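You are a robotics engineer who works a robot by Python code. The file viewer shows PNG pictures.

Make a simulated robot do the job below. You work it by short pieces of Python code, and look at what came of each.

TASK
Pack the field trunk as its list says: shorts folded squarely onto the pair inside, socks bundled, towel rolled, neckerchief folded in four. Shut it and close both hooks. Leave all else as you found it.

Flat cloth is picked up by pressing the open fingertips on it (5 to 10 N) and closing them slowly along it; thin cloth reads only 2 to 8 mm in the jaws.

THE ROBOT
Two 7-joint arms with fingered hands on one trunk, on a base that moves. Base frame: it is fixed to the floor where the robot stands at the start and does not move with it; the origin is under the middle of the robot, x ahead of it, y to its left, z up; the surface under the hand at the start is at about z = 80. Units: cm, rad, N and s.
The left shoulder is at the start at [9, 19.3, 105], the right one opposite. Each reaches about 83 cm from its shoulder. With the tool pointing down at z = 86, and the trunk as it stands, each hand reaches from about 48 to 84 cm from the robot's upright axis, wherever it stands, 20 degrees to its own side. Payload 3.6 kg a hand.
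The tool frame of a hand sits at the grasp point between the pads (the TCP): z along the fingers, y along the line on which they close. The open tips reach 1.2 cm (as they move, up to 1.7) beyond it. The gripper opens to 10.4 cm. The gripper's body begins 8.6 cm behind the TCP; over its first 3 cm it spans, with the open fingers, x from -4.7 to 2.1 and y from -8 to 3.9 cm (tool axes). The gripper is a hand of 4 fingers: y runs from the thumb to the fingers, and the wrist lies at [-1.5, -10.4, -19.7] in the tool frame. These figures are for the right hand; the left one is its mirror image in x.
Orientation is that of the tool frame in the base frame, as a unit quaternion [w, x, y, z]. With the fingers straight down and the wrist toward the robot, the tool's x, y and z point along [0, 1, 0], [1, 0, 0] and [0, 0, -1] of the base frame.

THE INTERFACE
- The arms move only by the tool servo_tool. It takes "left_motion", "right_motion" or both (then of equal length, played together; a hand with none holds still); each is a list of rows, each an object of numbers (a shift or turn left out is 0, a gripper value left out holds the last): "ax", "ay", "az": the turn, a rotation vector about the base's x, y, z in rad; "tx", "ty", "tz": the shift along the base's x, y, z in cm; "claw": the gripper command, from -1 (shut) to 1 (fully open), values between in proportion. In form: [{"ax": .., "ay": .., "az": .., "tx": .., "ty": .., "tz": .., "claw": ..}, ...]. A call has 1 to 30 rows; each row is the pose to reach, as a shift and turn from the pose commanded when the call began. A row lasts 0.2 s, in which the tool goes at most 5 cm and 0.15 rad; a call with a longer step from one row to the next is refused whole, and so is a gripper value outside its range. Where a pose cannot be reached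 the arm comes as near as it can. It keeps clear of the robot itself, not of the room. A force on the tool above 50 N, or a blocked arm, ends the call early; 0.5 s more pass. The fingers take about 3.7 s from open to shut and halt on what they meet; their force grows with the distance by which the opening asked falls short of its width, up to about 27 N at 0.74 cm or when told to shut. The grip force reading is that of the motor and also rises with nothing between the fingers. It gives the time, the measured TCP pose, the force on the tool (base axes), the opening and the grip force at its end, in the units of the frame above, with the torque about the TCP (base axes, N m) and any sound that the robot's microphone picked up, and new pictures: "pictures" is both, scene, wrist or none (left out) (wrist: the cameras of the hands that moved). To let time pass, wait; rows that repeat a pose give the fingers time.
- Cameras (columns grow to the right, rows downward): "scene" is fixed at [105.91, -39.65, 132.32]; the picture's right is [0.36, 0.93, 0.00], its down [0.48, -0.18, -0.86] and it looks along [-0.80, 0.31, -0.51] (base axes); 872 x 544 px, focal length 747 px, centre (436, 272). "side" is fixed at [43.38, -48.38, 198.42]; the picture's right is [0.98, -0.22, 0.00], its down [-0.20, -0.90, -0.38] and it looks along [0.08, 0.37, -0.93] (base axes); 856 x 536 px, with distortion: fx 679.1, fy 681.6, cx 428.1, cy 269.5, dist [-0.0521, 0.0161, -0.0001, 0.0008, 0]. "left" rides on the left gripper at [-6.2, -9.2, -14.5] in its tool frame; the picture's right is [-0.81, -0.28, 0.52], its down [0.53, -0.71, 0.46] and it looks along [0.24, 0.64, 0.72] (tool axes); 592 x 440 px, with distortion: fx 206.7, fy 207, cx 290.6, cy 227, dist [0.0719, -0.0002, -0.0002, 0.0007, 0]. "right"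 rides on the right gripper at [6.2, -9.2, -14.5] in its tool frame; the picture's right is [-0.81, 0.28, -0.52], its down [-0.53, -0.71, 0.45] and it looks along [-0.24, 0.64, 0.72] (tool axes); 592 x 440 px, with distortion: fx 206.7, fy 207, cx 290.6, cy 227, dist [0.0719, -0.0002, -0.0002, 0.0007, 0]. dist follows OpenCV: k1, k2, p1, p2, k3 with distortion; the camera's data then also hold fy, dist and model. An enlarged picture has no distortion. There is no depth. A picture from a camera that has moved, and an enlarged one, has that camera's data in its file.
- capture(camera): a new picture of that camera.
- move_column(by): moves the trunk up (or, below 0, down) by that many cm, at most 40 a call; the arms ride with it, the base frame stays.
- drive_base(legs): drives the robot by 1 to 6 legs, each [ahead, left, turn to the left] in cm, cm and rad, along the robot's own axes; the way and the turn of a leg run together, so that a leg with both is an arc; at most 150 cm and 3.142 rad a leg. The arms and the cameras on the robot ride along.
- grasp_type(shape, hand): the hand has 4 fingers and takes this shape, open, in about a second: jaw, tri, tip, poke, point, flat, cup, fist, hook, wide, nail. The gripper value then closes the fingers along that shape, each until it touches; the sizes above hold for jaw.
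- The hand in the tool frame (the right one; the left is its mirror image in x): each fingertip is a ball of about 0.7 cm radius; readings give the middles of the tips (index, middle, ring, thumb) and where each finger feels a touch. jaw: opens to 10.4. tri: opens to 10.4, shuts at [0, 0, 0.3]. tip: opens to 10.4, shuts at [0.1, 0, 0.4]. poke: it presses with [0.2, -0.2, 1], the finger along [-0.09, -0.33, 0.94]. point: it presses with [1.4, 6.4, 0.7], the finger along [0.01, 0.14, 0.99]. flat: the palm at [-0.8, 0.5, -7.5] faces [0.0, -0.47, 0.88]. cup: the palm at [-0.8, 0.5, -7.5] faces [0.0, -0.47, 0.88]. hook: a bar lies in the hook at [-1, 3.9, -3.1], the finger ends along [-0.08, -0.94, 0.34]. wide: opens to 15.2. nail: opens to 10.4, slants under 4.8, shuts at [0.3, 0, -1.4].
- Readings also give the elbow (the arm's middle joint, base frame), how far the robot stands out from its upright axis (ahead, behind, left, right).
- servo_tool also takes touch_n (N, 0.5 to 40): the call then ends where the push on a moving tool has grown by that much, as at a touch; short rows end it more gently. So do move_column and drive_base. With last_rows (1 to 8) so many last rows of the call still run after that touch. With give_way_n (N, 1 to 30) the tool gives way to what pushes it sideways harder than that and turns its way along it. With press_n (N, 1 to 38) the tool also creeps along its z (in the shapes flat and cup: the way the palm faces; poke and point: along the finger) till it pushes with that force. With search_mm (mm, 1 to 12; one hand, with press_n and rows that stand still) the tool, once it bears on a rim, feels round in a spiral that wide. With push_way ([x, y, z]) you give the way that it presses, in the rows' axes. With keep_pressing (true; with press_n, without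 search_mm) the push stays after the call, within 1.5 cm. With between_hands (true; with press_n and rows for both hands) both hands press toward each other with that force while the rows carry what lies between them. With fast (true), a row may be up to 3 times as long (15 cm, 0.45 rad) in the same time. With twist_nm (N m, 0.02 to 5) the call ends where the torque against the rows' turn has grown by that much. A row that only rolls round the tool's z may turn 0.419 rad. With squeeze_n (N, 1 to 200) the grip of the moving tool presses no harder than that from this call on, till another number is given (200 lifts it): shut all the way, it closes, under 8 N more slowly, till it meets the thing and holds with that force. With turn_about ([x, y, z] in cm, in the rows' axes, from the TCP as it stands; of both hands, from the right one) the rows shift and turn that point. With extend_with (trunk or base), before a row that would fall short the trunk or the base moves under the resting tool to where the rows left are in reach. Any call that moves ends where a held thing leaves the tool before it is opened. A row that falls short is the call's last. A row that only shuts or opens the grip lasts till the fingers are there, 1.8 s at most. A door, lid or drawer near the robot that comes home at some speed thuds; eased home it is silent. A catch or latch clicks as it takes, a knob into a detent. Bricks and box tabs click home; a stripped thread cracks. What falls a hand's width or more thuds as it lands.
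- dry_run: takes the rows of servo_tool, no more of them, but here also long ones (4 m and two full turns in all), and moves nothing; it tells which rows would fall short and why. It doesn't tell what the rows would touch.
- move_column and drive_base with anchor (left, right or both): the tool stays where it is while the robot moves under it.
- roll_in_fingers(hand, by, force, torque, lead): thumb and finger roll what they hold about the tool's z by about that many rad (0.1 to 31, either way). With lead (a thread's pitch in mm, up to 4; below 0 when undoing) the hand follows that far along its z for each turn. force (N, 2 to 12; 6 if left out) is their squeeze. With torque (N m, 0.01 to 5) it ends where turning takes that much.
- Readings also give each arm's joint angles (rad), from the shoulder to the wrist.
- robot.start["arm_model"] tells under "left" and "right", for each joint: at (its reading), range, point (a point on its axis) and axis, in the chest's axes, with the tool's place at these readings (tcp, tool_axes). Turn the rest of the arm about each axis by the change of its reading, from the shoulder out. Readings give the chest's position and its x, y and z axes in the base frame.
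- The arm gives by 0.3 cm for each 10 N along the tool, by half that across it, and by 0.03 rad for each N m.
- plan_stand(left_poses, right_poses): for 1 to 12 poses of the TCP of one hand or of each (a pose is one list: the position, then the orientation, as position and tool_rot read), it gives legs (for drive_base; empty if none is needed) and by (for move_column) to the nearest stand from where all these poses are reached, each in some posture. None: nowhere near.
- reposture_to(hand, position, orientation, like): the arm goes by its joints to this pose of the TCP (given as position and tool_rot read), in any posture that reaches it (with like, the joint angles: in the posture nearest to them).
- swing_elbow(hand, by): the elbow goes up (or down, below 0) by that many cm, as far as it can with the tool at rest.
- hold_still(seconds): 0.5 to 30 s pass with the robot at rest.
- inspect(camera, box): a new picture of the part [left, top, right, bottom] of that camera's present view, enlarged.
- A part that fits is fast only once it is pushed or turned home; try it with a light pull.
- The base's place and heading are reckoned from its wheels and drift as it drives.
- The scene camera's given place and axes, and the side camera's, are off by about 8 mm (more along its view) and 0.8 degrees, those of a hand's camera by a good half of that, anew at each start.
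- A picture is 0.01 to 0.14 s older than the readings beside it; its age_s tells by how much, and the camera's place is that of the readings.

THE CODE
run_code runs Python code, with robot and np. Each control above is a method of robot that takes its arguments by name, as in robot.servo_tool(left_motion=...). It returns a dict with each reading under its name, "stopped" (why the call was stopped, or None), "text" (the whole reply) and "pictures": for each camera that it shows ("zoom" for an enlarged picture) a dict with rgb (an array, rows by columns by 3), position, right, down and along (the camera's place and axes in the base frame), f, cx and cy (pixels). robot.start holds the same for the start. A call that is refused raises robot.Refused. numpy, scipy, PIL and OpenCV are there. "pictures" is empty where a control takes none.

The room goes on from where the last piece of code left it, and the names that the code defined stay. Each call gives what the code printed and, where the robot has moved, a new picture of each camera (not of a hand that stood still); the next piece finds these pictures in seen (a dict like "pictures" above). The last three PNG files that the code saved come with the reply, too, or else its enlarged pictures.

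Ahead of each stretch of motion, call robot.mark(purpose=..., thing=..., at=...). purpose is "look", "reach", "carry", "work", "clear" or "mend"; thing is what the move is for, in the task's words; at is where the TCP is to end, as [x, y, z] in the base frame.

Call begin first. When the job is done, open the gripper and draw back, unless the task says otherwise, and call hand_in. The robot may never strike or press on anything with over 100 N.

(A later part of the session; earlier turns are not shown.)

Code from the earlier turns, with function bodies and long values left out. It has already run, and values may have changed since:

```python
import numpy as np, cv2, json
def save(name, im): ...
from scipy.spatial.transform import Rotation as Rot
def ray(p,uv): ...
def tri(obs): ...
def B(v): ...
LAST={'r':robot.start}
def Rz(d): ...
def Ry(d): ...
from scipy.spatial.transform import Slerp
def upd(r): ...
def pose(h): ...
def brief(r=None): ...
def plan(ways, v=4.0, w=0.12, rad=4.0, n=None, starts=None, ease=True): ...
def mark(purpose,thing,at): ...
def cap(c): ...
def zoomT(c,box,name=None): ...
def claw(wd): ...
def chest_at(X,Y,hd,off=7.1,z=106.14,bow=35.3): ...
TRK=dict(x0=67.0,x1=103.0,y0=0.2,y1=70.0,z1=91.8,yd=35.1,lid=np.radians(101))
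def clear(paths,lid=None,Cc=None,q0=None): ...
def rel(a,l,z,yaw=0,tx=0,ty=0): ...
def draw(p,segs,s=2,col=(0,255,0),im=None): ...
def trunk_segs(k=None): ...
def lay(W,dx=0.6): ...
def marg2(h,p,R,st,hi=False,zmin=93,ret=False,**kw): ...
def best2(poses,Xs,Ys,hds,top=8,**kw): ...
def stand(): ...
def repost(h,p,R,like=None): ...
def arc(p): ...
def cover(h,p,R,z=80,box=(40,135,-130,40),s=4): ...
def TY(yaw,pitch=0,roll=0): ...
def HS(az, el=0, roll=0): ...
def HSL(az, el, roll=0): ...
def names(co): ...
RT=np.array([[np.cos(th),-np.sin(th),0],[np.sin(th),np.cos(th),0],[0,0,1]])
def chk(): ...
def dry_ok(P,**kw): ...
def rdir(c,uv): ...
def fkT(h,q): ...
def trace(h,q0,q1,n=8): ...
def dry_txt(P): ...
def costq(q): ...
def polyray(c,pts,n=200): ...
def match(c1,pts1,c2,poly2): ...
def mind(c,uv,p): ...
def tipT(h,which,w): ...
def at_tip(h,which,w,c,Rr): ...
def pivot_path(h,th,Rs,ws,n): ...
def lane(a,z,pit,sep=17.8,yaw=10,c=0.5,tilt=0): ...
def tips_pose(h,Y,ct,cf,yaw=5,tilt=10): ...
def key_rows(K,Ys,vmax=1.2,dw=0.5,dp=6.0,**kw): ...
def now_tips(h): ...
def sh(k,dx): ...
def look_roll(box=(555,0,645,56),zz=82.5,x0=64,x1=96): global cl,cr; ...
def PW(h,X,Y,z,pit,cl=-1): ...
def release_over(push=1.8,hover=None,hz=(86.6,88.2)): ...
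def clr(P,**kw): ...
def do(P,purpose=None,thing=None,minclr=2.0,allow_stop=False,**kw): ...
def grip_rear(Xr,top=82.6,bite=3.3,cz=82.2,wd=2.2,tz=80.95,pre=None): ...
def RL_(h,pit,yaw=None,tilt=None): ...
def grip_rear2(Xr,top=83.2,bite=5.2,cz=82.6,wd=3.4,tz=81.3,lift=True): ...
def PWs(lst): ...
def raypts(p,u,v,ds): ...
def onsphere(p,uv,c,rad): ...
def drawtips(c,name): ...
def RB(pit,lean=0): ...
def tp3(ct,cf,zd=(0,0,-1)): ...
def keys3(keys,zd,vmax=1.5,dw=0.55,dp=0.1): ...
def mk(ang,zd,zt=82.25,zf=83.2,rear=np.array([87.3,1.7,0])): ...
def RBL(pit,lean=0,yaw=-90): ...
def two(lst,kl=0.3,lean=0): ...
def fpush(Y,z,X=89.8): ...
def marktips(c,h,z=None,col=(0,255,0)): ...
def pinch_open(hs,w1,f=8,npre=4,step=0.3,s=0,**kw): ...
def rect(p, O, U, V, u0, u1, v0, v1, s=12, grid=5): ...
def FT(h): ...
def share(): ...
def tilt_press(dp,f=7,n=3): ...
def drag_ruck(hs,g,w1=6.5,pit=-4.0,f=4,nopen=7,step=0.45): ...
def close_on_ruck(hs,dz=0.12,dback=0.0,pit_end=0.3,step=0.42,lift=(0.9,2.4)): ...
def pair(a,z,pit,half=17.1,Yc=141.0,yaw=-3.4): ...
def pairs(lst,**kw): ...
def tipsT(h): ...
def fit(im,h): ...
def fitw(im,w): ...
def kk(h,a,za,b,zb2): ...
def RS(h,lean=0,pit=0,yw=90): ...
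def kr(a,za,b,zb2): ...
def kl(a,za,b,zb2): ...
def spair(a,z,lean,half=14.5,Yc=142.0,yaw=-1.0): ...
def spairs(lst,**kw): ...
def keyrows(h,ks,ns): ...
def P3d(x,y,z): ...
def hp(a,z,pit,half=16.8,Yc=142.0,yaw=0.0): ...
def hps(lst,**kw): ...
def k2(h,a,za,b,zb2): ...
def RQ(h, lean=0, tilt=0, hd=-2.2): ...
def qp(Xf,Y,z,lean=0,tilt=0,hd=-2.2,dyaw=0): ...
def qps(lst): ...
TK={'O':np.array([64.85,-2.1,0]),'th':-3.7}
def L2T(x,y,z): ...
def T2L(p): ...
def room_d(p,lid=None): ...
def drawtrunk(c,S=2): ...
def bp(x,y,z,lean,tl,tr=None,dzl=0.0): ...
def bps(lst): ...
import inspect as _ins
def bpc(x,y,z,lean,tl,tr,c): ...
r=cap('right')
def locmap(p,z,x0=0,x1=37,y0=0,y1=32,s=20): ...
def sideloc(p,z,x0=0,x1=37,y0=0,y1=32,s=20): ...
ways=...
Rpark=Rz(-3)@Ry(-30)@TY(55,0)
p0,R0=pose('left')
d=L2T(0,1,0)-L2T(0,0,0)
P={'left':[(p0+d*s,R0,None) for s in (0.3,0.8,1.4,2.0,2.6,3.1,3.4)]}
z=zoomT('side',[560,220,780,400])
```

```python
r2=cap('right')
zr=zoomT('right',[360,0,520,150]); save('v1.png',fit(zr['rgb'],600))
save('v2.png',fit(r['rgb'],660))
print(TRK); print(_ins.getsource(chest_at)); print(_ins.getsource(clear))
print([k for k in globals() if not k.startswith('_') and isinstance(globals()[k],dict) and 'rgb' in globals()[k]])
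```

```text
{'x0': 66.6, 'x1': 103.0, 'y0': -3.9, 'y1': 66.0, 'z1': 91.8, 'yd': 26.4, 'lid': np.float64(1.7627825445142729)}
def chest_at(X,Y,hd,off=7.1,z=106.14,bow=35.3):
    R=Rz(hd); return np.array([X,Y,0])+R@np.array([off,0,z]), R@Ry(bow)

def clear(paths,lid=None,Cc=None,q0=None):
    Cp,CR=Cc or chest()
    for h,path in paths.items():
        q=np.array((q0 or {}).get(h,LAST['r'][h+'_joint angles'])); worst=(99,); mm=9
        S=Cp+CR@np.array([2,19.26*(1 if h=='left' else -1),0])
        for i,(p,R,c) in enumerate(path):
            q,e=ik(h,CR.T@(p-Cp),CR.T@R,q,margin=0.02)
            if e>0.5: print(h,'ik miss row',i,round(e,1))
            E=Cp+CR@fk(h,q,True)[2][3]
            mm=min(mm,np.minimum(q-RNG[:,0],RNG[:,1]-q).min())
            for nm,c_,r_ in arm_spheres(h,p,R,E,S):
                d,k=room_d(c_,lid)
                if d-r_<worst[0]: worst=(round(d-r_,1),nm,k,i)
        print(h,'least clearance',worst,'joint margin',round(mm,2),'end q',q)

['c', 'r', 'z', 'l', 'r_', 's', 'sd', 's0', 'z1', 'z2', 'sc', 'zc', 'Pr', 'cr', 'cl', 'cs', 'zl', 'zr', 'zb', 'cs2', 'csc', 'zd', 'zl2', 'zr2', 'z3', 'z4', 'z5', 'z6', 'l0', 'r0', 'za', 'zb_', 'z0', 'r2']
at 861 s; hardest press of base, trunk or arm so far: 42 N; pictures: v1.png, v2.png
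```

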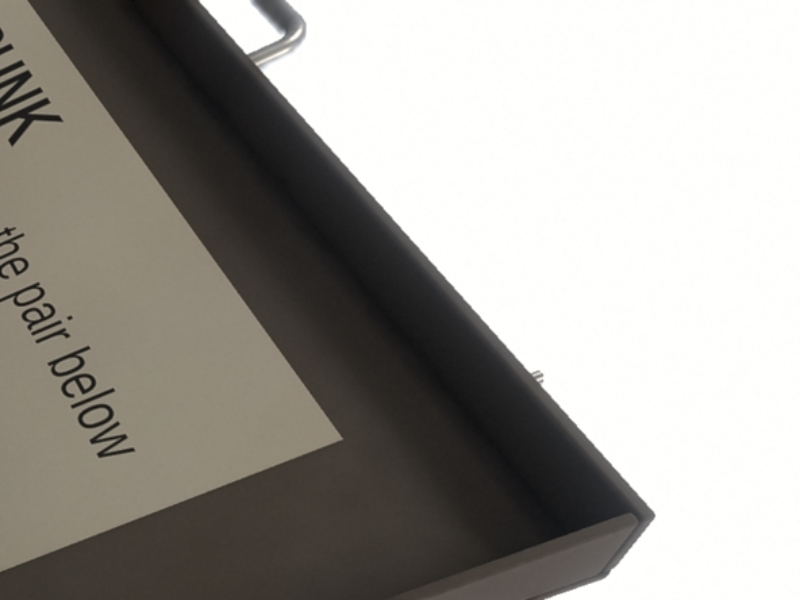

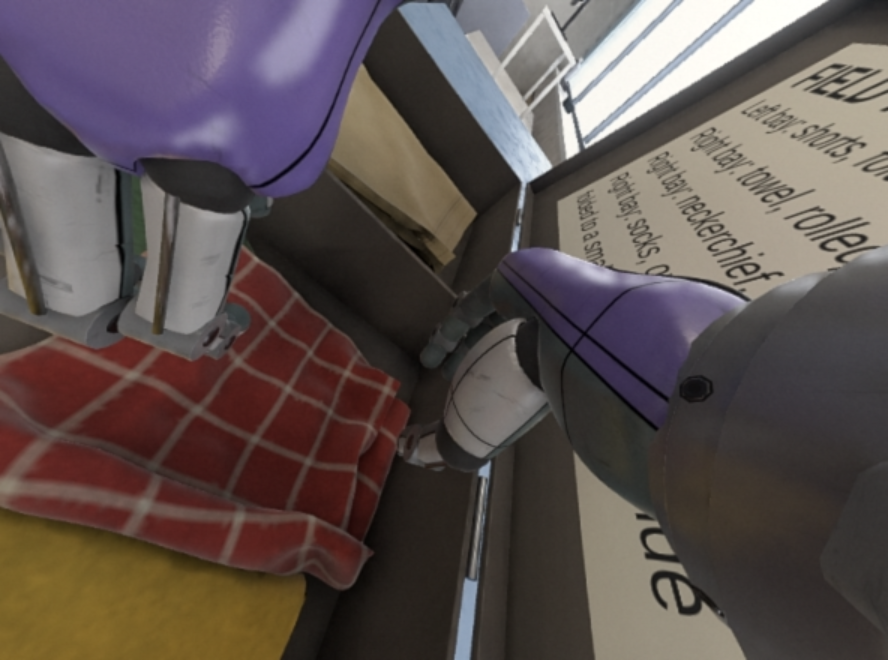

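```python
def rayL(p,uv):
    o,v=ray(p,uv); a=T2L(o); return a,T2L(o+v)-a
def hitL(p,uv,P0,n):
    o,v=rayL(p,uv); n=np.array(n,float); t=((np.array(P0,float)-o)@n)/(v@n); return o+t*v
k=zr['rgb'].shape[0]/600
print(zr['rgb'].shape,k)
for nm,uv in [('corner inner',(655,515)),('corner outer',(610,577))]:
    print(nm,np.round(hitL(zr,(uv[0]*k,uv[1]*k),[0,0,0],[0,1,0]),1))
for nm,uv in [('bottom inner',(243,224)),('bottom outer',(250,229)),('back top corner',(234,222)),('back bottom',(185,247))]:
    print(nm,np.round(hitL(r2,uv,[0,0,0],[0,1,0]),1))
a=TRK['lid']; u=np.array([-np.cos(a),0,np.sin(a)]); n=np.array([np.sin(a),0,np.cos(a)]); H0=np.array([36.4,0,91.8])
for dn in (0.5,1.5,2.5):
  for nm,uv in [('elbow',(298,30)),('post base',(252,62)),('pin',(540,374))]:
    q=hitL(zr,(uv[0]*k,uv[1]*k),H0+n*dn,n); print(dn,nm,np.round(q,1),'u',round((q-H0)@u,1))
print(T2L(r2['position']))
```

```text
(444, 592, 3) 0.74
corner inner [ 44.7   0.  127.6]
corner outer [ 47.7   0.  127.2]
bottom inner [37.5  0.  91.1]
bottom outer [39.9  0.  90.6]
back top corner [35.8  0.  90.6]
back bottom [36.   0.  79.3]
0.5 elbow [ 44.1  28.1 129. ] u 38.0
0.5 post base [ 43.7  27.5 126.8] u 35.8
0.5 pin [ 43.8   6.2 127.3] u 36.2
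1.5 elbow [ 45.3  29.7 129.7] u 38.9
1.5 post base [ 44.9  29.1 127.4] u 36.6
1.5 pin [ 44.9   7.  127.9] u 37.1
2.5 elbow [ 46.4  31.3 130.4] u 39.8
2.5 post base [ 46.   30.7 128.1] u 37.4
2.5 pin [ 46.1   7.8 128.6] u 37.9
[ 11.9  -16.25 109.44]
at 861 s; hardest press of base, trunk or arm so far: 42 N; pictures: none, as the robot has not moved
```

```python
zh=zoomT('side',[470,325,550,405]); save('v1.png',zh['rgb'])
zh2=zoomT('side',[520,30,600,110]); save('v2.png',zh2['rgb'])
print(zh['rgb'].shape)
```

```text
(537, 856, 3)
at 861 s; hardest press of base, trunk or arm so far: 42 N; pictures: v1.png, v2.png
```

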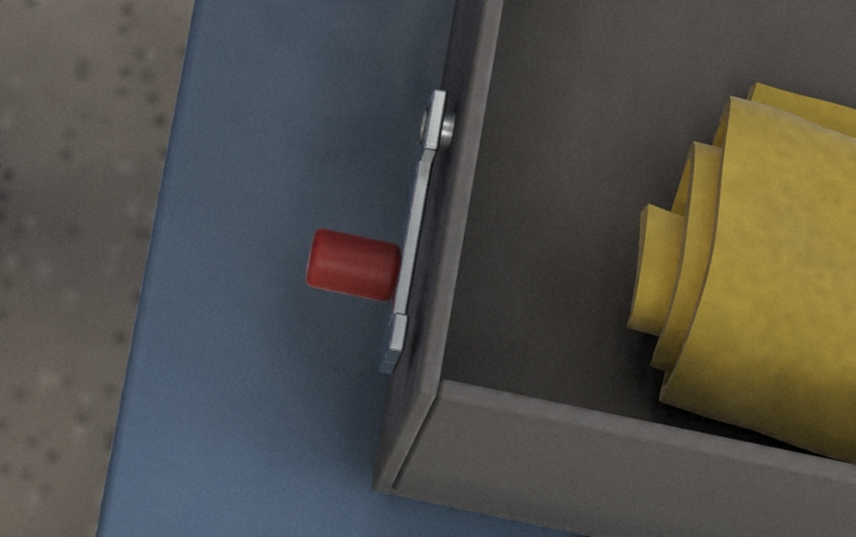

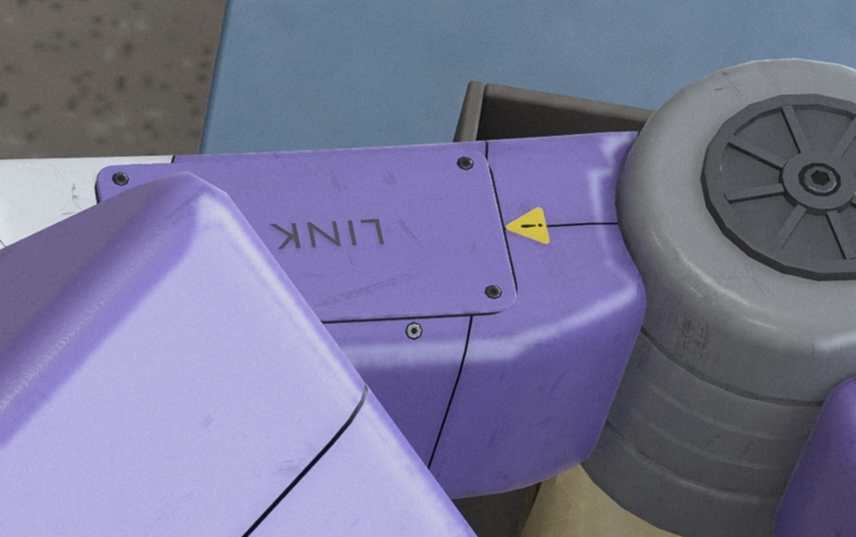

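```python
H0=np.array([36.4,0,91.8]); HB={'u':39.5,'n':1.5,'y':35.0}
def barL(th):
    a=np.radians(th); return H0+HB['u']*np.array([-np.cos(a),0,np.sin(a)])+HB['n']*np.array([np.sin(a),0,np.cos(a)])+np.array([0,HB['y'],0])
def RH(lam,yaw=0,roll=0): return Rz(TK['th'])@Ry(-lam)@TY(yaw,0)
def quatB(R):
    q=Rot.from_matrix(RT.T@R if False else np.array([B(R[:,0]),B(R[:,1]),B(R[:,2])]).T).as_quat(); return [float(q[3]),float(q[0]),float(q[1]),float(q[2])]
def ps(th,lam): return [float(x) for x in B(L2T(*barL(th)))]+quatB(RH(lam))
for lst in ([(101,20)],[(101,30)],[(101,20),(80,30),(60,40)],[(101,20),(80,30),(60,40),(40,50),(20,55),(0,60)],[(101,30),(80,30),(60,35),(40,40),(20,45),(0,50)],[(60,40),(40,50),(20,55),(0,60)],[(0,60)]):
    rr=robot.plan_stand(left_poses=[ps(*x) for x in lst]); print(lst,rr['text'] if isinstance(rr,dict) else rr)
```

```text
[(101, 20)] legs: [[15.0, 7.5, 0.0]]
by: 20.0
[(101, 30)] legs: [[7.5, 0.0, 0.0]]
by: 20.0
[(101, 20), (80, 30), (60, 40)] legs: [[15.0, 7.5, 0.0], [0.0, 0.0, -0.524]]
by: 0.0
[(101, 20), (80, 30), (60, 40), (40, 50), (20, 55), (0, 60)] legs: [[7.5, 37.5, 0.0], [0.0, 0.0, -1.047]]
by: 10.0
[(101, 30), (80, 30), (60, 35), (40, 40), (20, 45), (0, 50)] legs: [[0.0, 30.0, 0.0], [0.0, 0.0, -0.524]]
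by: 20.0
[(60, 40), (40, 50), (20, 55), (0, 60)] legs: [[-15.0, 0.0, 0.0]]
by: 20.0
[(0, 60)] legs: [[-7.5, 7.5, 0.0]]
by: 10.0
at 861 s; hardest press of base, trunk or arm so far: 42 N; pictures: scene, side
```

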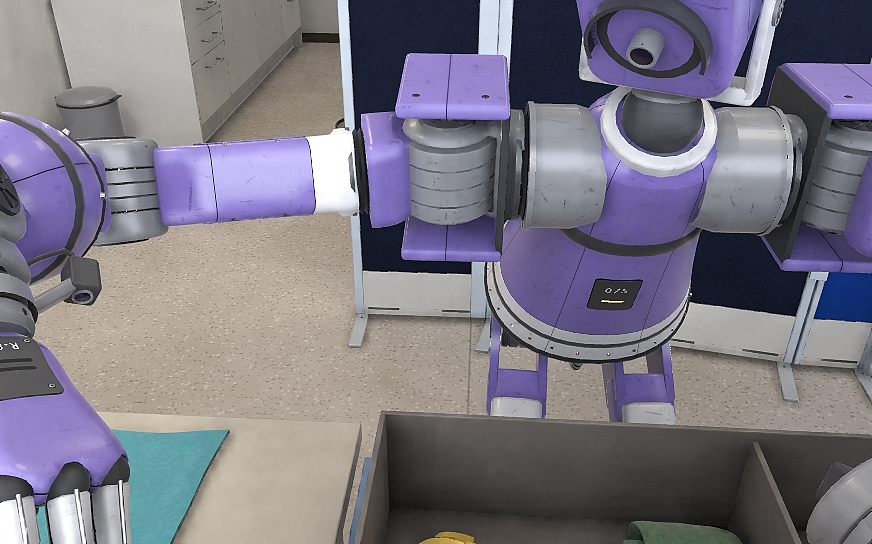

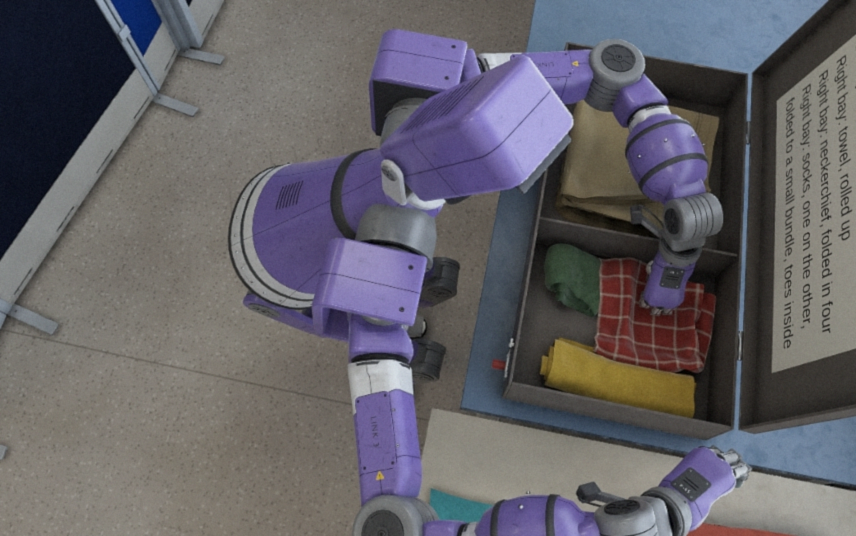

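```python
p0,R0=pose('left')
d=L2T(0,-1,0)-L2T(0,0,0)
P=plan({'left':[(p0+np.array([0,0,1.5]),R0,claw(1.5)),(p0+d*1.5+np.array([0,0,6]),R0,claw(3.2))]},v=1.6,rad=1)
do(P,'clear','neckerchief',minclr=1.0,allow_stop=True)
mark('reach','lid handle',L2T(*barL(101)))
rr=upd(robot.move_column(by=20)); brief(rr)
z=zoomT('side',[490,30,780,440]); save('v1.png',z['rgb'])
```

```text
L T [89.33 19.13 88.56] y [-0.04 -0.94 -0.34] z [ 0.09  0.33 -0.94] F [-0.08  0.18 -0.3 ] w 2.88 ff 0.1 q [ 2.22  0.36 -1.46  1.51  1.66 -1.39 -0.45]
R T [ 92.09 -15.92 102.08] y [0.53 0.8  0.29] z [ 0.5  -0.02 -0.86] F [ 0.45 -1.23 -0.3 ] w 3.86 ff 0.1 q [ 2.04  1.37 -1.05  1.65  1.94 -0.99 -0.89]
t 862.5 base T [36.11 22.26] hd -3.0 chest [ 43.32  22.22 106.76] bow 35.0 col [-28.5, 25.1]
   > left joints allow a turn about the tool's z of: [1.222, -3.142]
   > hardest press of base, trunk or arm so far: 42 N
   > stops so far: 1
L T [ 89.33  19.12 108.43] y [-0.04 -0.94 -0.34] z [ 0.09  0.33 -0.94] F [ 0.06  0.36 -0.4 ] w 2.88 ff 0.1 q [ 1.67  0.19 -1.04  1.24  1.32 -1.67 -0.64]
R T [ 92.15 -15.89 121.91] y [0.53 0.8  0.29] z [ 0.5  -0.02 -0.87] F [ 0.49 -1.32  0.  ] w 3.86 ff 0.1 q [ 1.4   1.05 -0.45  1.46  1.62 -1.25 -0.91]
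t 865.5 base T [36.11 22.26] hd -3.0 chest [ 38.33  22.48 126.68] bow 18.0 col [-48.5, 5.1]
   > hardest press of base, trunk or arm so far: 42 N
   > stops so far: 1
at 865 s; hardest press of base, trunk or arm so far: 42 N; pictures: scene, right, left, side, v1.png
```

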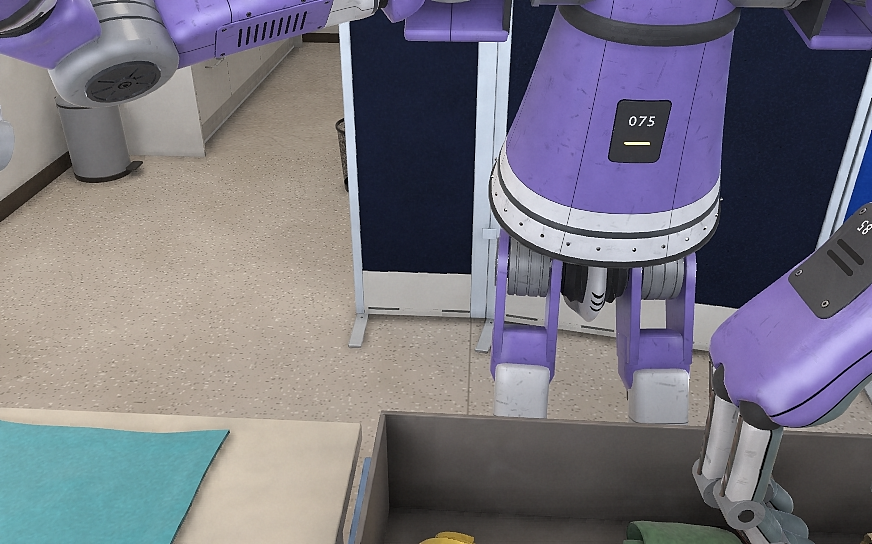

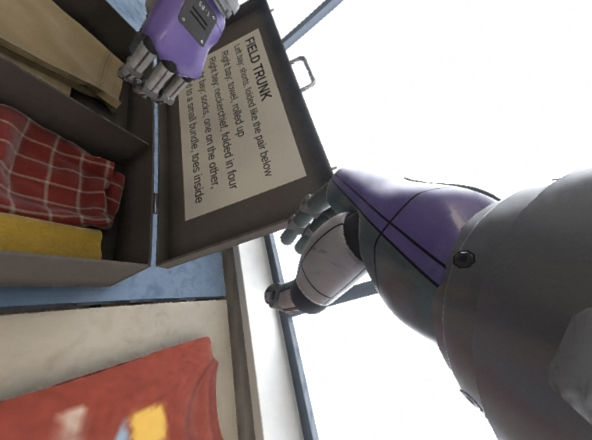

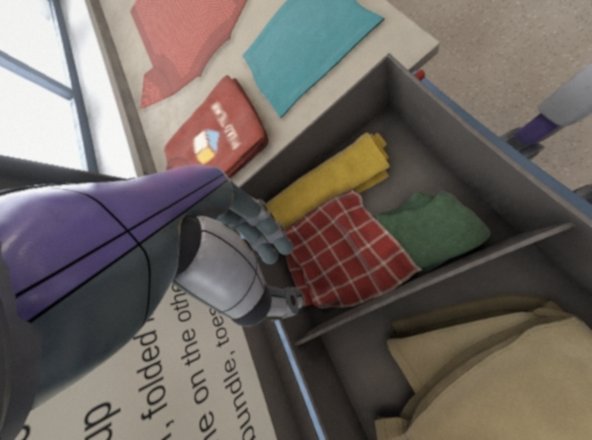

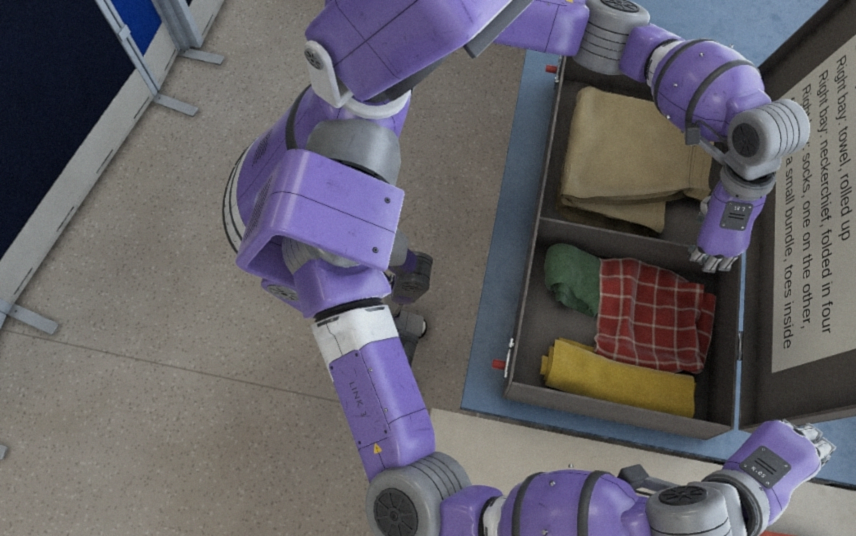

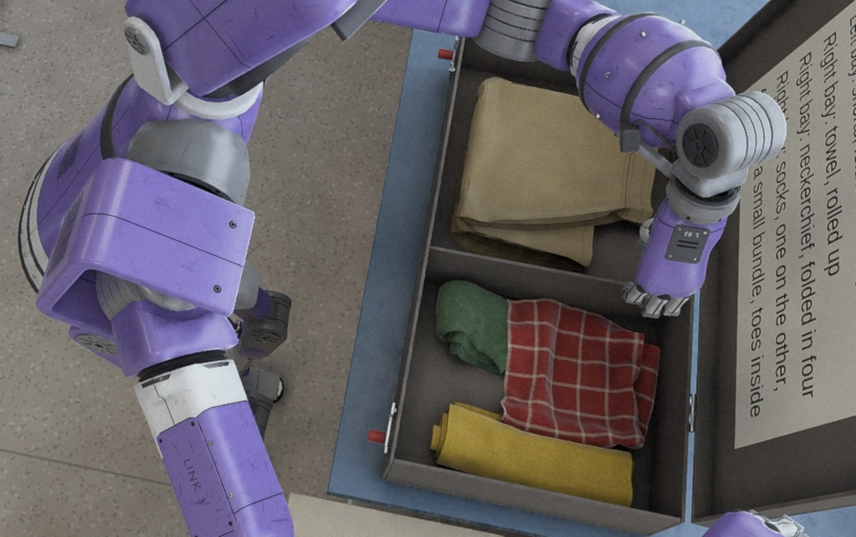

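```python
z=zoomT('side',[535,70,745,250]); save('v1.png',z['rgb'])
zz=zoomT('side',[520,230,740,430]); save('v2.png',zz['rgb'])
r3=cap('right'); zr3=zoomT('right',[230,0,370,110]); save('v3.png',fit(zr3['rgb'],600)); print(zr3['rgb'].shape, T2L(r3['position']))
```

```text
(444, 592, 3) [ 11.98 -16.23 129.26]
at 865 s; hardest press of base, trunk or arm so far: 42 N; pictures: v1.png, v2.png, v3.png
```

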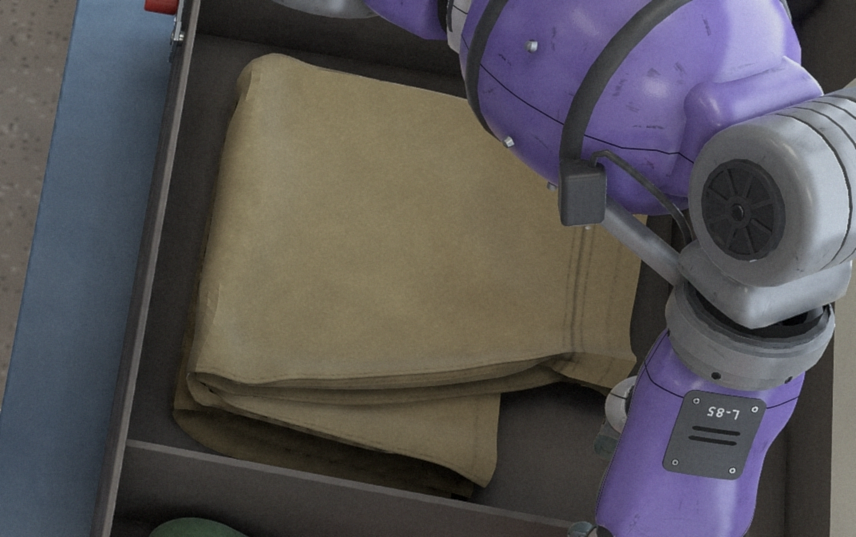

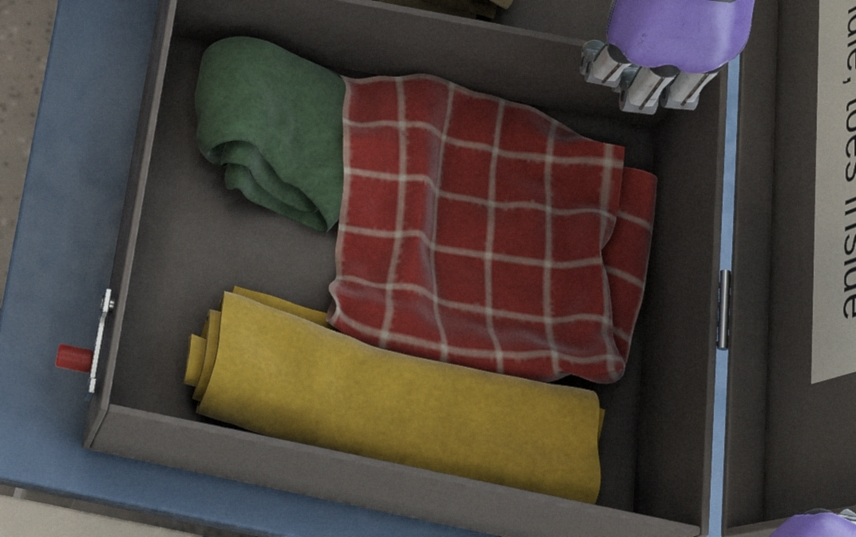

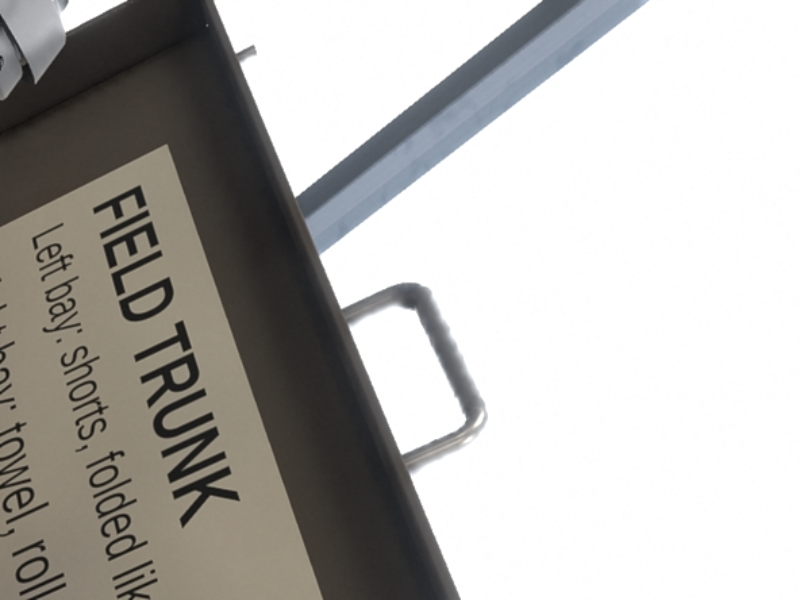

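```python
k=0.74
X,e=tri([(zr,(297*k,33*k)),(zr3,(476*k,428*k))]); En=T2L(X); print('near elbow',np.round(En,1),e)
X,e=tri([(zr,(655*k,515*k)),(r3,(333,172))]); print('lid corner',np.round(T2L(X),1),e)
for nm,uv in [('far elbow',(418,292)),('near post base',(408,463)),('far post base',(345,316)),('left pin tip',(255,50)),('left pin base',(238,57)),('bar mid',(448,355))]:
    q=hitL(zr3,(uv[0]*k,uv[1]*k),En,n); print(nm,np.round(q,1),'u',round((q-H0)@u,1),'n',round((q-H0)@n,1))
for nm,uv in [('bl',(186,221)),('br',(307,177))]: pass
X,e=tri([(r2,(263,178)),(r3,(186,221))]); print('sheet bottom right',np.round(T2L(X),1),e)
X,e=tri([(r2,(420,113)),(r3,(307,177))]); print('sheet top right',np.round(T2L(X),1),e)
X,e=tri([(r2,(243,224)),(r3,(159,264))]); print('lid bottom inner',np.round(T2L(X),1),e)
X,e=tri([(r2,(234,222)),(r3,(151,263))]); print('trunk back corner',np.round(T2L(X),1),e)
```

```text
near elbow [ 45.3  29.5 129.6] [0.08, 0.08]
lid corner [ 40.7   0.6 126.7] [2.37, 2.37]
far elbow [ 45.3  38.5 129.7] u 38.9 n 1.6
near post base [ 44.8  29.2 126.8] u 36.0 n 1.6
far post base [ 44.8  39.2 126.6] u 35.8 n 1.6
left pin tip [ 44.9  61.6 127.4] u 36.5 n 1.6
left pin base [ 44.7  61.8 126.5] u 35.6 n 1.6
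bar mid [ 45.4  34.  129.7] u 38.9 n 1.6
sheet bottom right [39.3  8.1 95.6] [0.02, 0.02]
sheet top right [ 44.9   8.2 122. ] [0.25, 0.25]
lid bottom inner [36.7 -0.4 91.6] [0.07, 0.07]
trunk back corner [35.9  0.1 90.5] [0.02, 0.02]
at 865 s; hardest press of base, trunk or arm so far: 42 N; pictures: none, as the robot has not moved
```

```python
HB.update(u=39.3,n=1.6,y=34.5)
print(barL(101))
def colkw(col): return dict(off=np.interp(col,[-20,0,20,25],[11,7.2,2.2,0.9]),z=106.7+col,bow=np.interp(col,[-20,0,20,25],[52,35,18,13.7]))
print({k:v for k,v in LAST['r'].items() if 'stand' in k or 'out' in k})
for X in (36.1,39):
  for col in (10,15,20,25):
    print(X,col,[ (lam,marg2('left',L2T(*barL(101)),RH(lam),(X,22.3,-3),**colkw(col))) for lam in (15,20,25,30,35,40,50)])
print()
for X,col in ((39,20),(36.1,20),(25,20),(20,20),(15,20),(10,20),(15,10),(10,10),(10,0)):
  print('X',X,'col',col)
  for th in (90,75,60,45,30,15,0):
    print('  ',th,[marg2('left',L2T(*barL(th)),RH(lam),(X,22.3 if X>30 else 30,-3),zmin=85,**colkw(col)) for lam in (20,30,40,50,60,70,80)])
```

```text
[ 45.47  34.5  130.07]
{'stands out': [63.0, 26.0, 30.0, 55.0]}
36.1 10 [(15, -1), (20, -1), (25, 0.27), (30, 0.48), (35, 0.64), (40, 0.75), (50, 0.82)]
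36.1 15 [(15, -1), (20, 0.16), (25, 0.42), (30, 0.59), (35, 0.72), (40, 0.81), (50, 0.89)]
36.1 20 [(15, -1), (20, 0.29), (25, 0.5), (30, 0.64), (35, 0.75), (40, 0.84), (50, 0.9)]
36.1 25 [(15, -0.04), (20, 0.33), (25, 0.51), (30, 0.64), (35, 0.74), (40, 0.82), (50, 0.89)]
39 10 [(15, -0.01), (20, 0.36), (25, 0.56), (30, 0.71), (35, 0.75), (40, 0.79), (50, 0.86)]
39 15 [(15, 0.3), (20, 0.52), (25, 0.67), (30, 0.79), (35, 0.83), (40, 0.86), (50, 0.93)]
39 20 [(15, 0.42), (20, 0.6), (25, 0.74), (30, 0.84), (35, 0.88), (40, 0.91), (50, 0.96)]
39 25 [(15, 0.46), (20, 0.63), (25, 0.75), (30, 0.85), (35, 0.89), (40, 0.92), (50, 0.96)]

X 39 col 20
   90 [0.74, 0.79, 0.78, 0.69, 0.63, 0.62, 0.66]
   75 [0.61, 0.48, 0.36, 0.27, 0.22, 0.21, 0.25]
   60 [0.22, 0.09, -0.02, -0.1, -0.14, -0.13, -0.07]
   45 [-0.14, -0.26, -0.35, -1, -0.39, -0.32, -0.22]
   30 [-1, -1, -1, -1, -0.34, -0.22, -0.09]
   15 [-1, -1, -0.31, -0.19, -0.06, 0.08, 0.22]
   0 [-0.18, -0.09, 0.03, 0.17, 0.31, 0.47, 0.58]
X 36.1 col 20
   90 [0.77, 0.84, 0.89, 0.82, 0.76, 0.75, 0.79]
   75 [0.65, 0.59, 0.46, 0.37, 0.32, 0.32, 0.36]
   60 [0.31, 0.18, 0.07, -0.01, -0.04, -0.03, 0.02]
   45 [-0.06, -0.17, -0.26, -0.31, -0.3, -0.24, -0.15]
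   30 [-0.35, -1, -1, -1, -0.31, -0.19, -0.06]
   15 [-1, -0.37, -0.29, -0.18, -0.05, 0.08, 0.23]
   0 [-0.15, -0.08, 0.03, 0.16, 0.31, 0.46, 0.63]
X 25 col 20
   90 [-1, -1, 0.36, 0.56, 0.64, 0.64, 0.58]
   75 [0.68, 0.76, 0.82, 0.86, 0.87, 0.87, 0.86]
   60 [0.67, 0.68, 0.57, 0.5, 0.46, 0.47, 0.53]
   45 [0.42, 0.3, 0.22, 0.17, 0.17, 0.21, 0.29]
   30 [0.13, 0.05, 0.02, 0.02, 0.06, 0.15, 0.26]
   15 [0.03, 0.01, 0.03, 0.09, 0.18, 0.3, 0.44]
   0 [0.16, 0.19, 0.25, 0.35, 0.48, 0.63, 0.77]
X 20 col 20
   90 [-1, -1, -1, -1, -0.1, -0.05, -1]
   75 [0.29, 0.63, 0.72, 0.77, 0.79, 0.79, 0.77]
   60 [0.76, 0.78, 0.78, 0.7, 0.66, 0.67, 0.73]
   45 [0.6, 0.48, 0.39, 0.35, 0.34, 0.38, 0.45]
   30 [0.3, 0.22, 0.17, 0.16, 0.2, 0.28, 0.39]
   15 [0.19, 0.15, 0.15, 0.2, 0.28, 0.4, 0.54]
   0 [0.29, 0.3, 0.35, 0.44, 0.56, 0.71, 0.79]
X 15 col 20
   90 [-1, -1, -1, -1, -1, -1, -1]
   75 [-1, -0.1, 0.43, 0.61, 0.66, 0.66, 0.61]
   60 [0.72, 0.8, 0.85, 0.88, 0.88, 0.88, 0.86]
   45 [0.76, 0.68, 0.59, 0.53, 0.53, 0.56, 0.64]
   30 [0.48, 0.39, 0.34, 0.33, 0.36, 0.43, 0.54]
   15 [0.35, 0.3, 0.3, 0.34, 0.41, 0.52, 0.66]
   0 [0.44, 0.44, 0.48, 0.55, 0.67, 0.82, 0.78]
X 10 col 20
   90 [-1, -1, -1, -1, -1, -1, -1]
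   75 [-1, -1, -1, -1, 0.1, 0.1, -1]
   60 [0.41, 0.67, 0.75, 0.79, 0.81, 0.8, 0.77]
   45 [0.84, 0.85, 0.8, 0.74, 0.73, 0.77, 0.85]
   30 [0.69, 0.59, 0.53, 0.51, 0.54, 0.61, 0.71]
   15 [0.54, 0.48, 0.46, 0.49, 0.56, 0.67, 0.81]
   0 [0.61, 0.6, 0.62, 0.69, 0.81, 0.84, 0.76]
X 15 col 10
   90 [-1, -1, -1, -1, -1, -1, -1]
   75 [-1, -1, 0.31, 0.58, 0.67, 0.7, 0.7]
   60 [0.61, 0.67, 0.73, 0.78, 0.83, 0.81, 0.83]
   45 [0.55, 0.57, 0.58, 0.49, 0.44, 0.43, 0.46]
   30 [0.47, 0.35, 0.26, 0.2, 0.19, 0.21, 0.28]
   15 [0.24, 0.15, 0.1, 0.09, 0.13, 0.2, 0.31]
   0 [0.21, 0.17, 0.17, 0.21, 0.3, 0.41, 0.55]
X 10 col 10
   90 [-1, -1, -1, -1, -1, -1, -1]
   75 [-1, -1, -1, -1, 0.21, 0.32, 0.29]
   60 [0.19, 0.6, 0.71, 0.77, 0.81, 0.83, 0.83]
   45 [0.63, 0.67, 0.7, 0.69, 0.64, 0.63, 0.67]
   30 [0.61, 0.53, 0.44, 0.38, 0.36, 0.39, 0.45]
   15 [0.42, 0.32, 0.27, 0.25, 0.28, 0.35, 0.46]
   0 [0.38, 0.33, 0.32, 0.35, 0.43, 0.54, 0.68]
X 10 col 0
   90 [-1, -1, -1, -1, -1, -1, -1]
   75 [-1, -1, -1, -1, -1, 0.22, 0.29]
   60 [-1, -1.0, 0.52, 0.61, 0.68, 0.74, 0.77]
   45 [0.41, 0.48, 0.54, 0.59, 0.65, 0.61, 0.6]
   30 [0.42, 0.45, 0.45, 0.37, 0.31, 0.29, 0.31]
   15 [0.42, 0.3, 0.2, 0.14, 0.12, 0.14, 0.21]
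   0 [0.26, 0.18, 0.13, 0.12, 0.15, 0.22, 0.33]
at 865 s; hardest press of base, trunk or arm so far: 42 N; pictures: none, as the robot has not moved
```

```python
for X,Y,col in ((13,32,20),(13,32,10),(13,32,0),(8,32,10),(18,32,10)):
  print('stand',X,Y,col)
  for h,ys in (('right',(6,11)),('left',(63.8,58.8))):
    sg=1 if h=='right' else -1
    for yaw in (0,45,90):
      print('  ',h,yaw,[min(marg2(h,L2T(-2.2,y_,z_),Rz(-3.7)@Ry(-lam)@TY(sg*yaw,0),(X,Y,-3.7),zmin=85,**colkw(col)) for y_,z_ in zip(ys,(88,93))) for lam in (40,50,60,70,80,90)])
print([ (X,[marg2('left',L2T(*barL(70)),RH(lam),(X,Y,-3.3),**colkw(20)) for lam in (35,40,45,50,55)]) for X,Y in ((36.1,22.3),(30,25),(24,27),(18,30),(15,31),(13,32))])
```

```text
stand 13 32 20
   right 0 [0.48, 0.56, 0.67, 0.5, 0.36, 0.22]
   right 45 [0.55, 0.59, 0.66, 0.76, 0.82, 0.71]
   right 90 [0.69, 0.63, 0.62, 0.64, 0.7, 0.79]
   left 0 [0.54, 0.62, 0.53, 0.33, 0.24, 0.29]
   left 45 [0.68, 0.71, 0.72, 0.59, 0.6, 0.51]
   left 90 [0.83, 0.77, 0.55, 0.62, 0.71, 0.74]
stand 13 32 10
   right 0 [0.16, 0.2, 0.29, 0.4, 0.55, 0.52]
   right 45 [0.27, 0.27, 0.31, 0.38, 0.48, 0.61]
   right 90 [0.46, 0.38, 0.33, 0.32, 0.35, 0.41]
   left 0 [0.23, 0.27, 0.35, 0.46, 0.39, 0.31]
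   left 45 [0.4, 0.4, 0.44, 0.51, 0.61, 0.72]
   left 90 [0.6, 0.53, 0.48, 0.47, 0.5, 0.56]
stand 13 32 0
   right 0 [-0.05, -0.06, -0.01, 0.07, 0.18, 0.32]
   right 45 [0.1, 0.06, 0.05, 0.09, 0.16, 0.26]
   right 90 [0.35, 0.25, 0.17, 0.12, 0.11, 0.14]
   left 0 [0.02, 0.02, 0.06, 0.14, 0.25, 0.38]
   left 45 [0.25, 0.21, 0.2, 0.24, 0.3, 0.4]
   left 90 [0.5, 0.4, 0.33, 0.29, 0.28, 0.3]
stand 8 32 10
   right 0 [0.33, 0.36, 0.44, 0.55, 0.59, 0.47]
   right 45 [0.45, 0.44, 0.46, 0.53, 0.63, 0.77]
   right 90 [0.66, 0.57, 0.51, 0.49, 0.51, 0.57]
   left 0 [0.4, 0.43, 0.5, 0.54, 0.33, 0.36]
   left 45 [0.58, 0.57, 0.6, 0.66, 0.65, 0.67]
   left 90 [0.81, 0.72, 0.67, 0.62, 0.59, 0.68]
stand 18 32 10
   right 0 [0.01, 0.06, 0.16, 0.28, 0.43, 0.55]
   right 45 [0.11, 0.12, 0.17, 0.25, 0.36, 0.49]
   right 90 [0.28, 0.21, 0.17, 0.17, 0.21, 0.28]
   left 0 [0.08, 0.13, 0.22, 0.34, 0.43, 0.36]
   left 45 [0.24, 0.25, 0.3, 0.37, 0.48, 0.6]
   left 90 [0.42, 0.35, 0.32, 0.32, 0.36, 0.42]
[(36.1, [0.38, 0.32, 0.28, 0.24, 0.21]), (30, [0.64, 0.58, 0.53, 0.5, 0.47]), (24, [0.83, 0.84, 0.81, 0.77, 0.74]), (18, [0.74, 0.77, 0.79, 0.81, 0.82]), (15, [0.62, 0.67, 0.7, 0.72, 0.73]), (13, [0.41, 0.53, 0.61, 0.63, 0.65])]
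at 865 s; hardest press of base, trunk or arm so far: 42 N; pictures: none, as the robot has not moved
```

```python
Rg=RH(28); pg=L2T(*(barL(101)+np.array([0,-0.8,0])))+Rg[:,2]*0.3
pre=pg-Rg[:,2]*6.5
p0,R0=pose('left')
sl=Slerp([0,1],Rot.from_matrix(np.array([R0,Rg])))
P=plan({'left':[(L2T(25,28,122),sl([0.45]).as_matrix()[0],claw(3.2)),(L2T(31,33,137),sl([0.85]).as_matrix()[0],claw(3.4)),(pre,Rg,claw(3.4))]},v=3.6,w=0.12,rad=6)
print(len(P['left']),np.round(T2L(pre),1)); print(clr(P)); print(dry_txt(P))
for x in P['left']: print(np.round(T2L(x[0]),1),end=' ')
```

```text
18 [ 42.6  33.7 135.5]
(12.1, "left least clearance (np.float64(12.1), 'knuck', 'lid', 17) joint margin 0.34 end q [ 1.99  0.23 -0.85  1.    0.58 -1.27  0.53]\n")
dry: every row is in reach
[ 23.2  23.1 109.2] [ 23.4  23.7 110.8] [ 23.7  24.5 112.8] [ 24.   25.2 114.9] [ 24.3  26.  116.9] [ 24.7  26.8 119. ] [ 25.1  27.6 121.1] [ 25.7  28.4 123.4] [ 26.5  29.2 125.7] [ 27.4  30.  128.1] [ 28.4  30.9 130.6] [ 29.4  31.6 132.9] [ 30.5  32.2 134.5] [ 32.5  32.8 136. ] [ 35.8  33.3 136.4] [ 39.2  33.5 136. ] [ 41.5  33.6 135.7] [ 42.6  33.7 135.5]
at 865 s; hardest press of base, trunk or arm so far: 42 N; pictures: scene, side
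```

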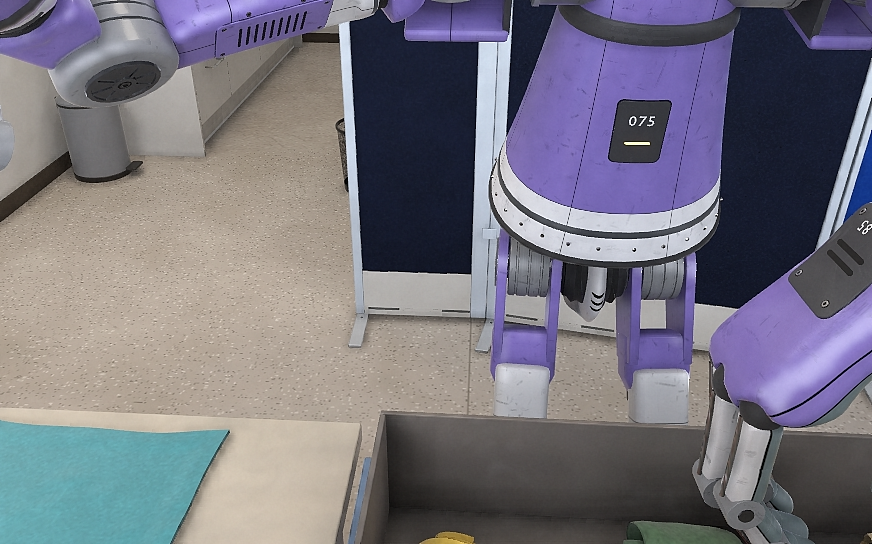

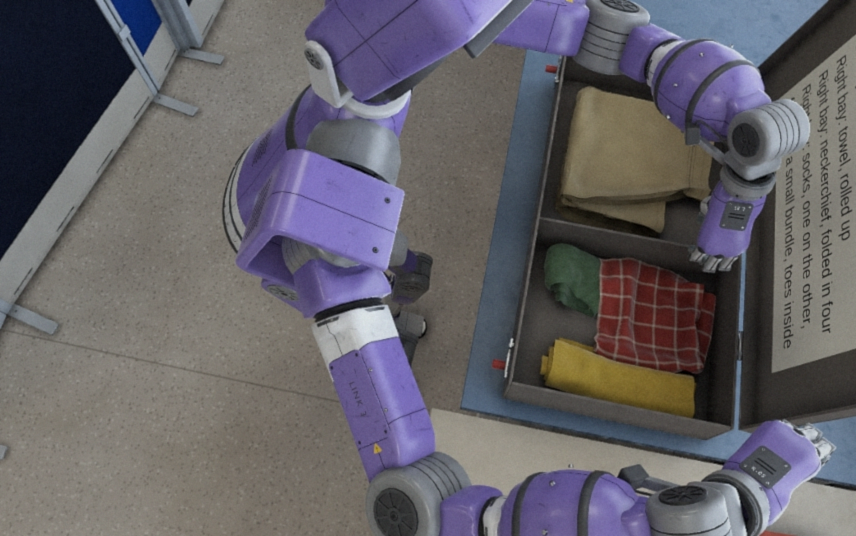

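```python
do(P,'reach','lid handle')
l4=cap('left'); r4=cap('right')
zr4=zoomT('right',[230,0,400,130]); save('v1.png',fit(zr4['rgb'],600))
zl4=zoomT('left',[200,180,440,400]); save('v2.png',fit(zl4['rgb'],660)); print(zl4['rgb'].shape)
```

```text
L T [109.44  28.84 135.73] y [ 0.88 -0.06  0.46] z [ 0.46 -0.02 -0.89] F [0.05 0.13 0.5 ] w 3.07 ff 0.1 q [ 1.99  0.22 -0.83  0.99  0.56 -1.28  0.52]
R T [ 92.1  -15.91 122.08] y [0.53 0.8  0.29] z [ 0.5  -0.02 -0.86] F [ 0.58 -1.27 -0.2 ] w 3.86 ff 0.1 q [ 1.4   1.05 -0.45  1.46  1.62 -1.25 -0.9 ]
t 869.4 base T [36.11 22.26] hd -3.0 chest [ 38.34  22.48 126.62] bow 18.1 col [-48.5, 5.1]
   > left joints allow a turn about the tool's z of: [0.873, -0.873]
   > hardest press of base, trunk or arm so far: 42 N
   > stops so far: 1
(444, 592, 3)
at 869 s; hardest press of base, trunk or arm so far: 42 N; pictures: scene, left, side, v1.png, v2.png
```

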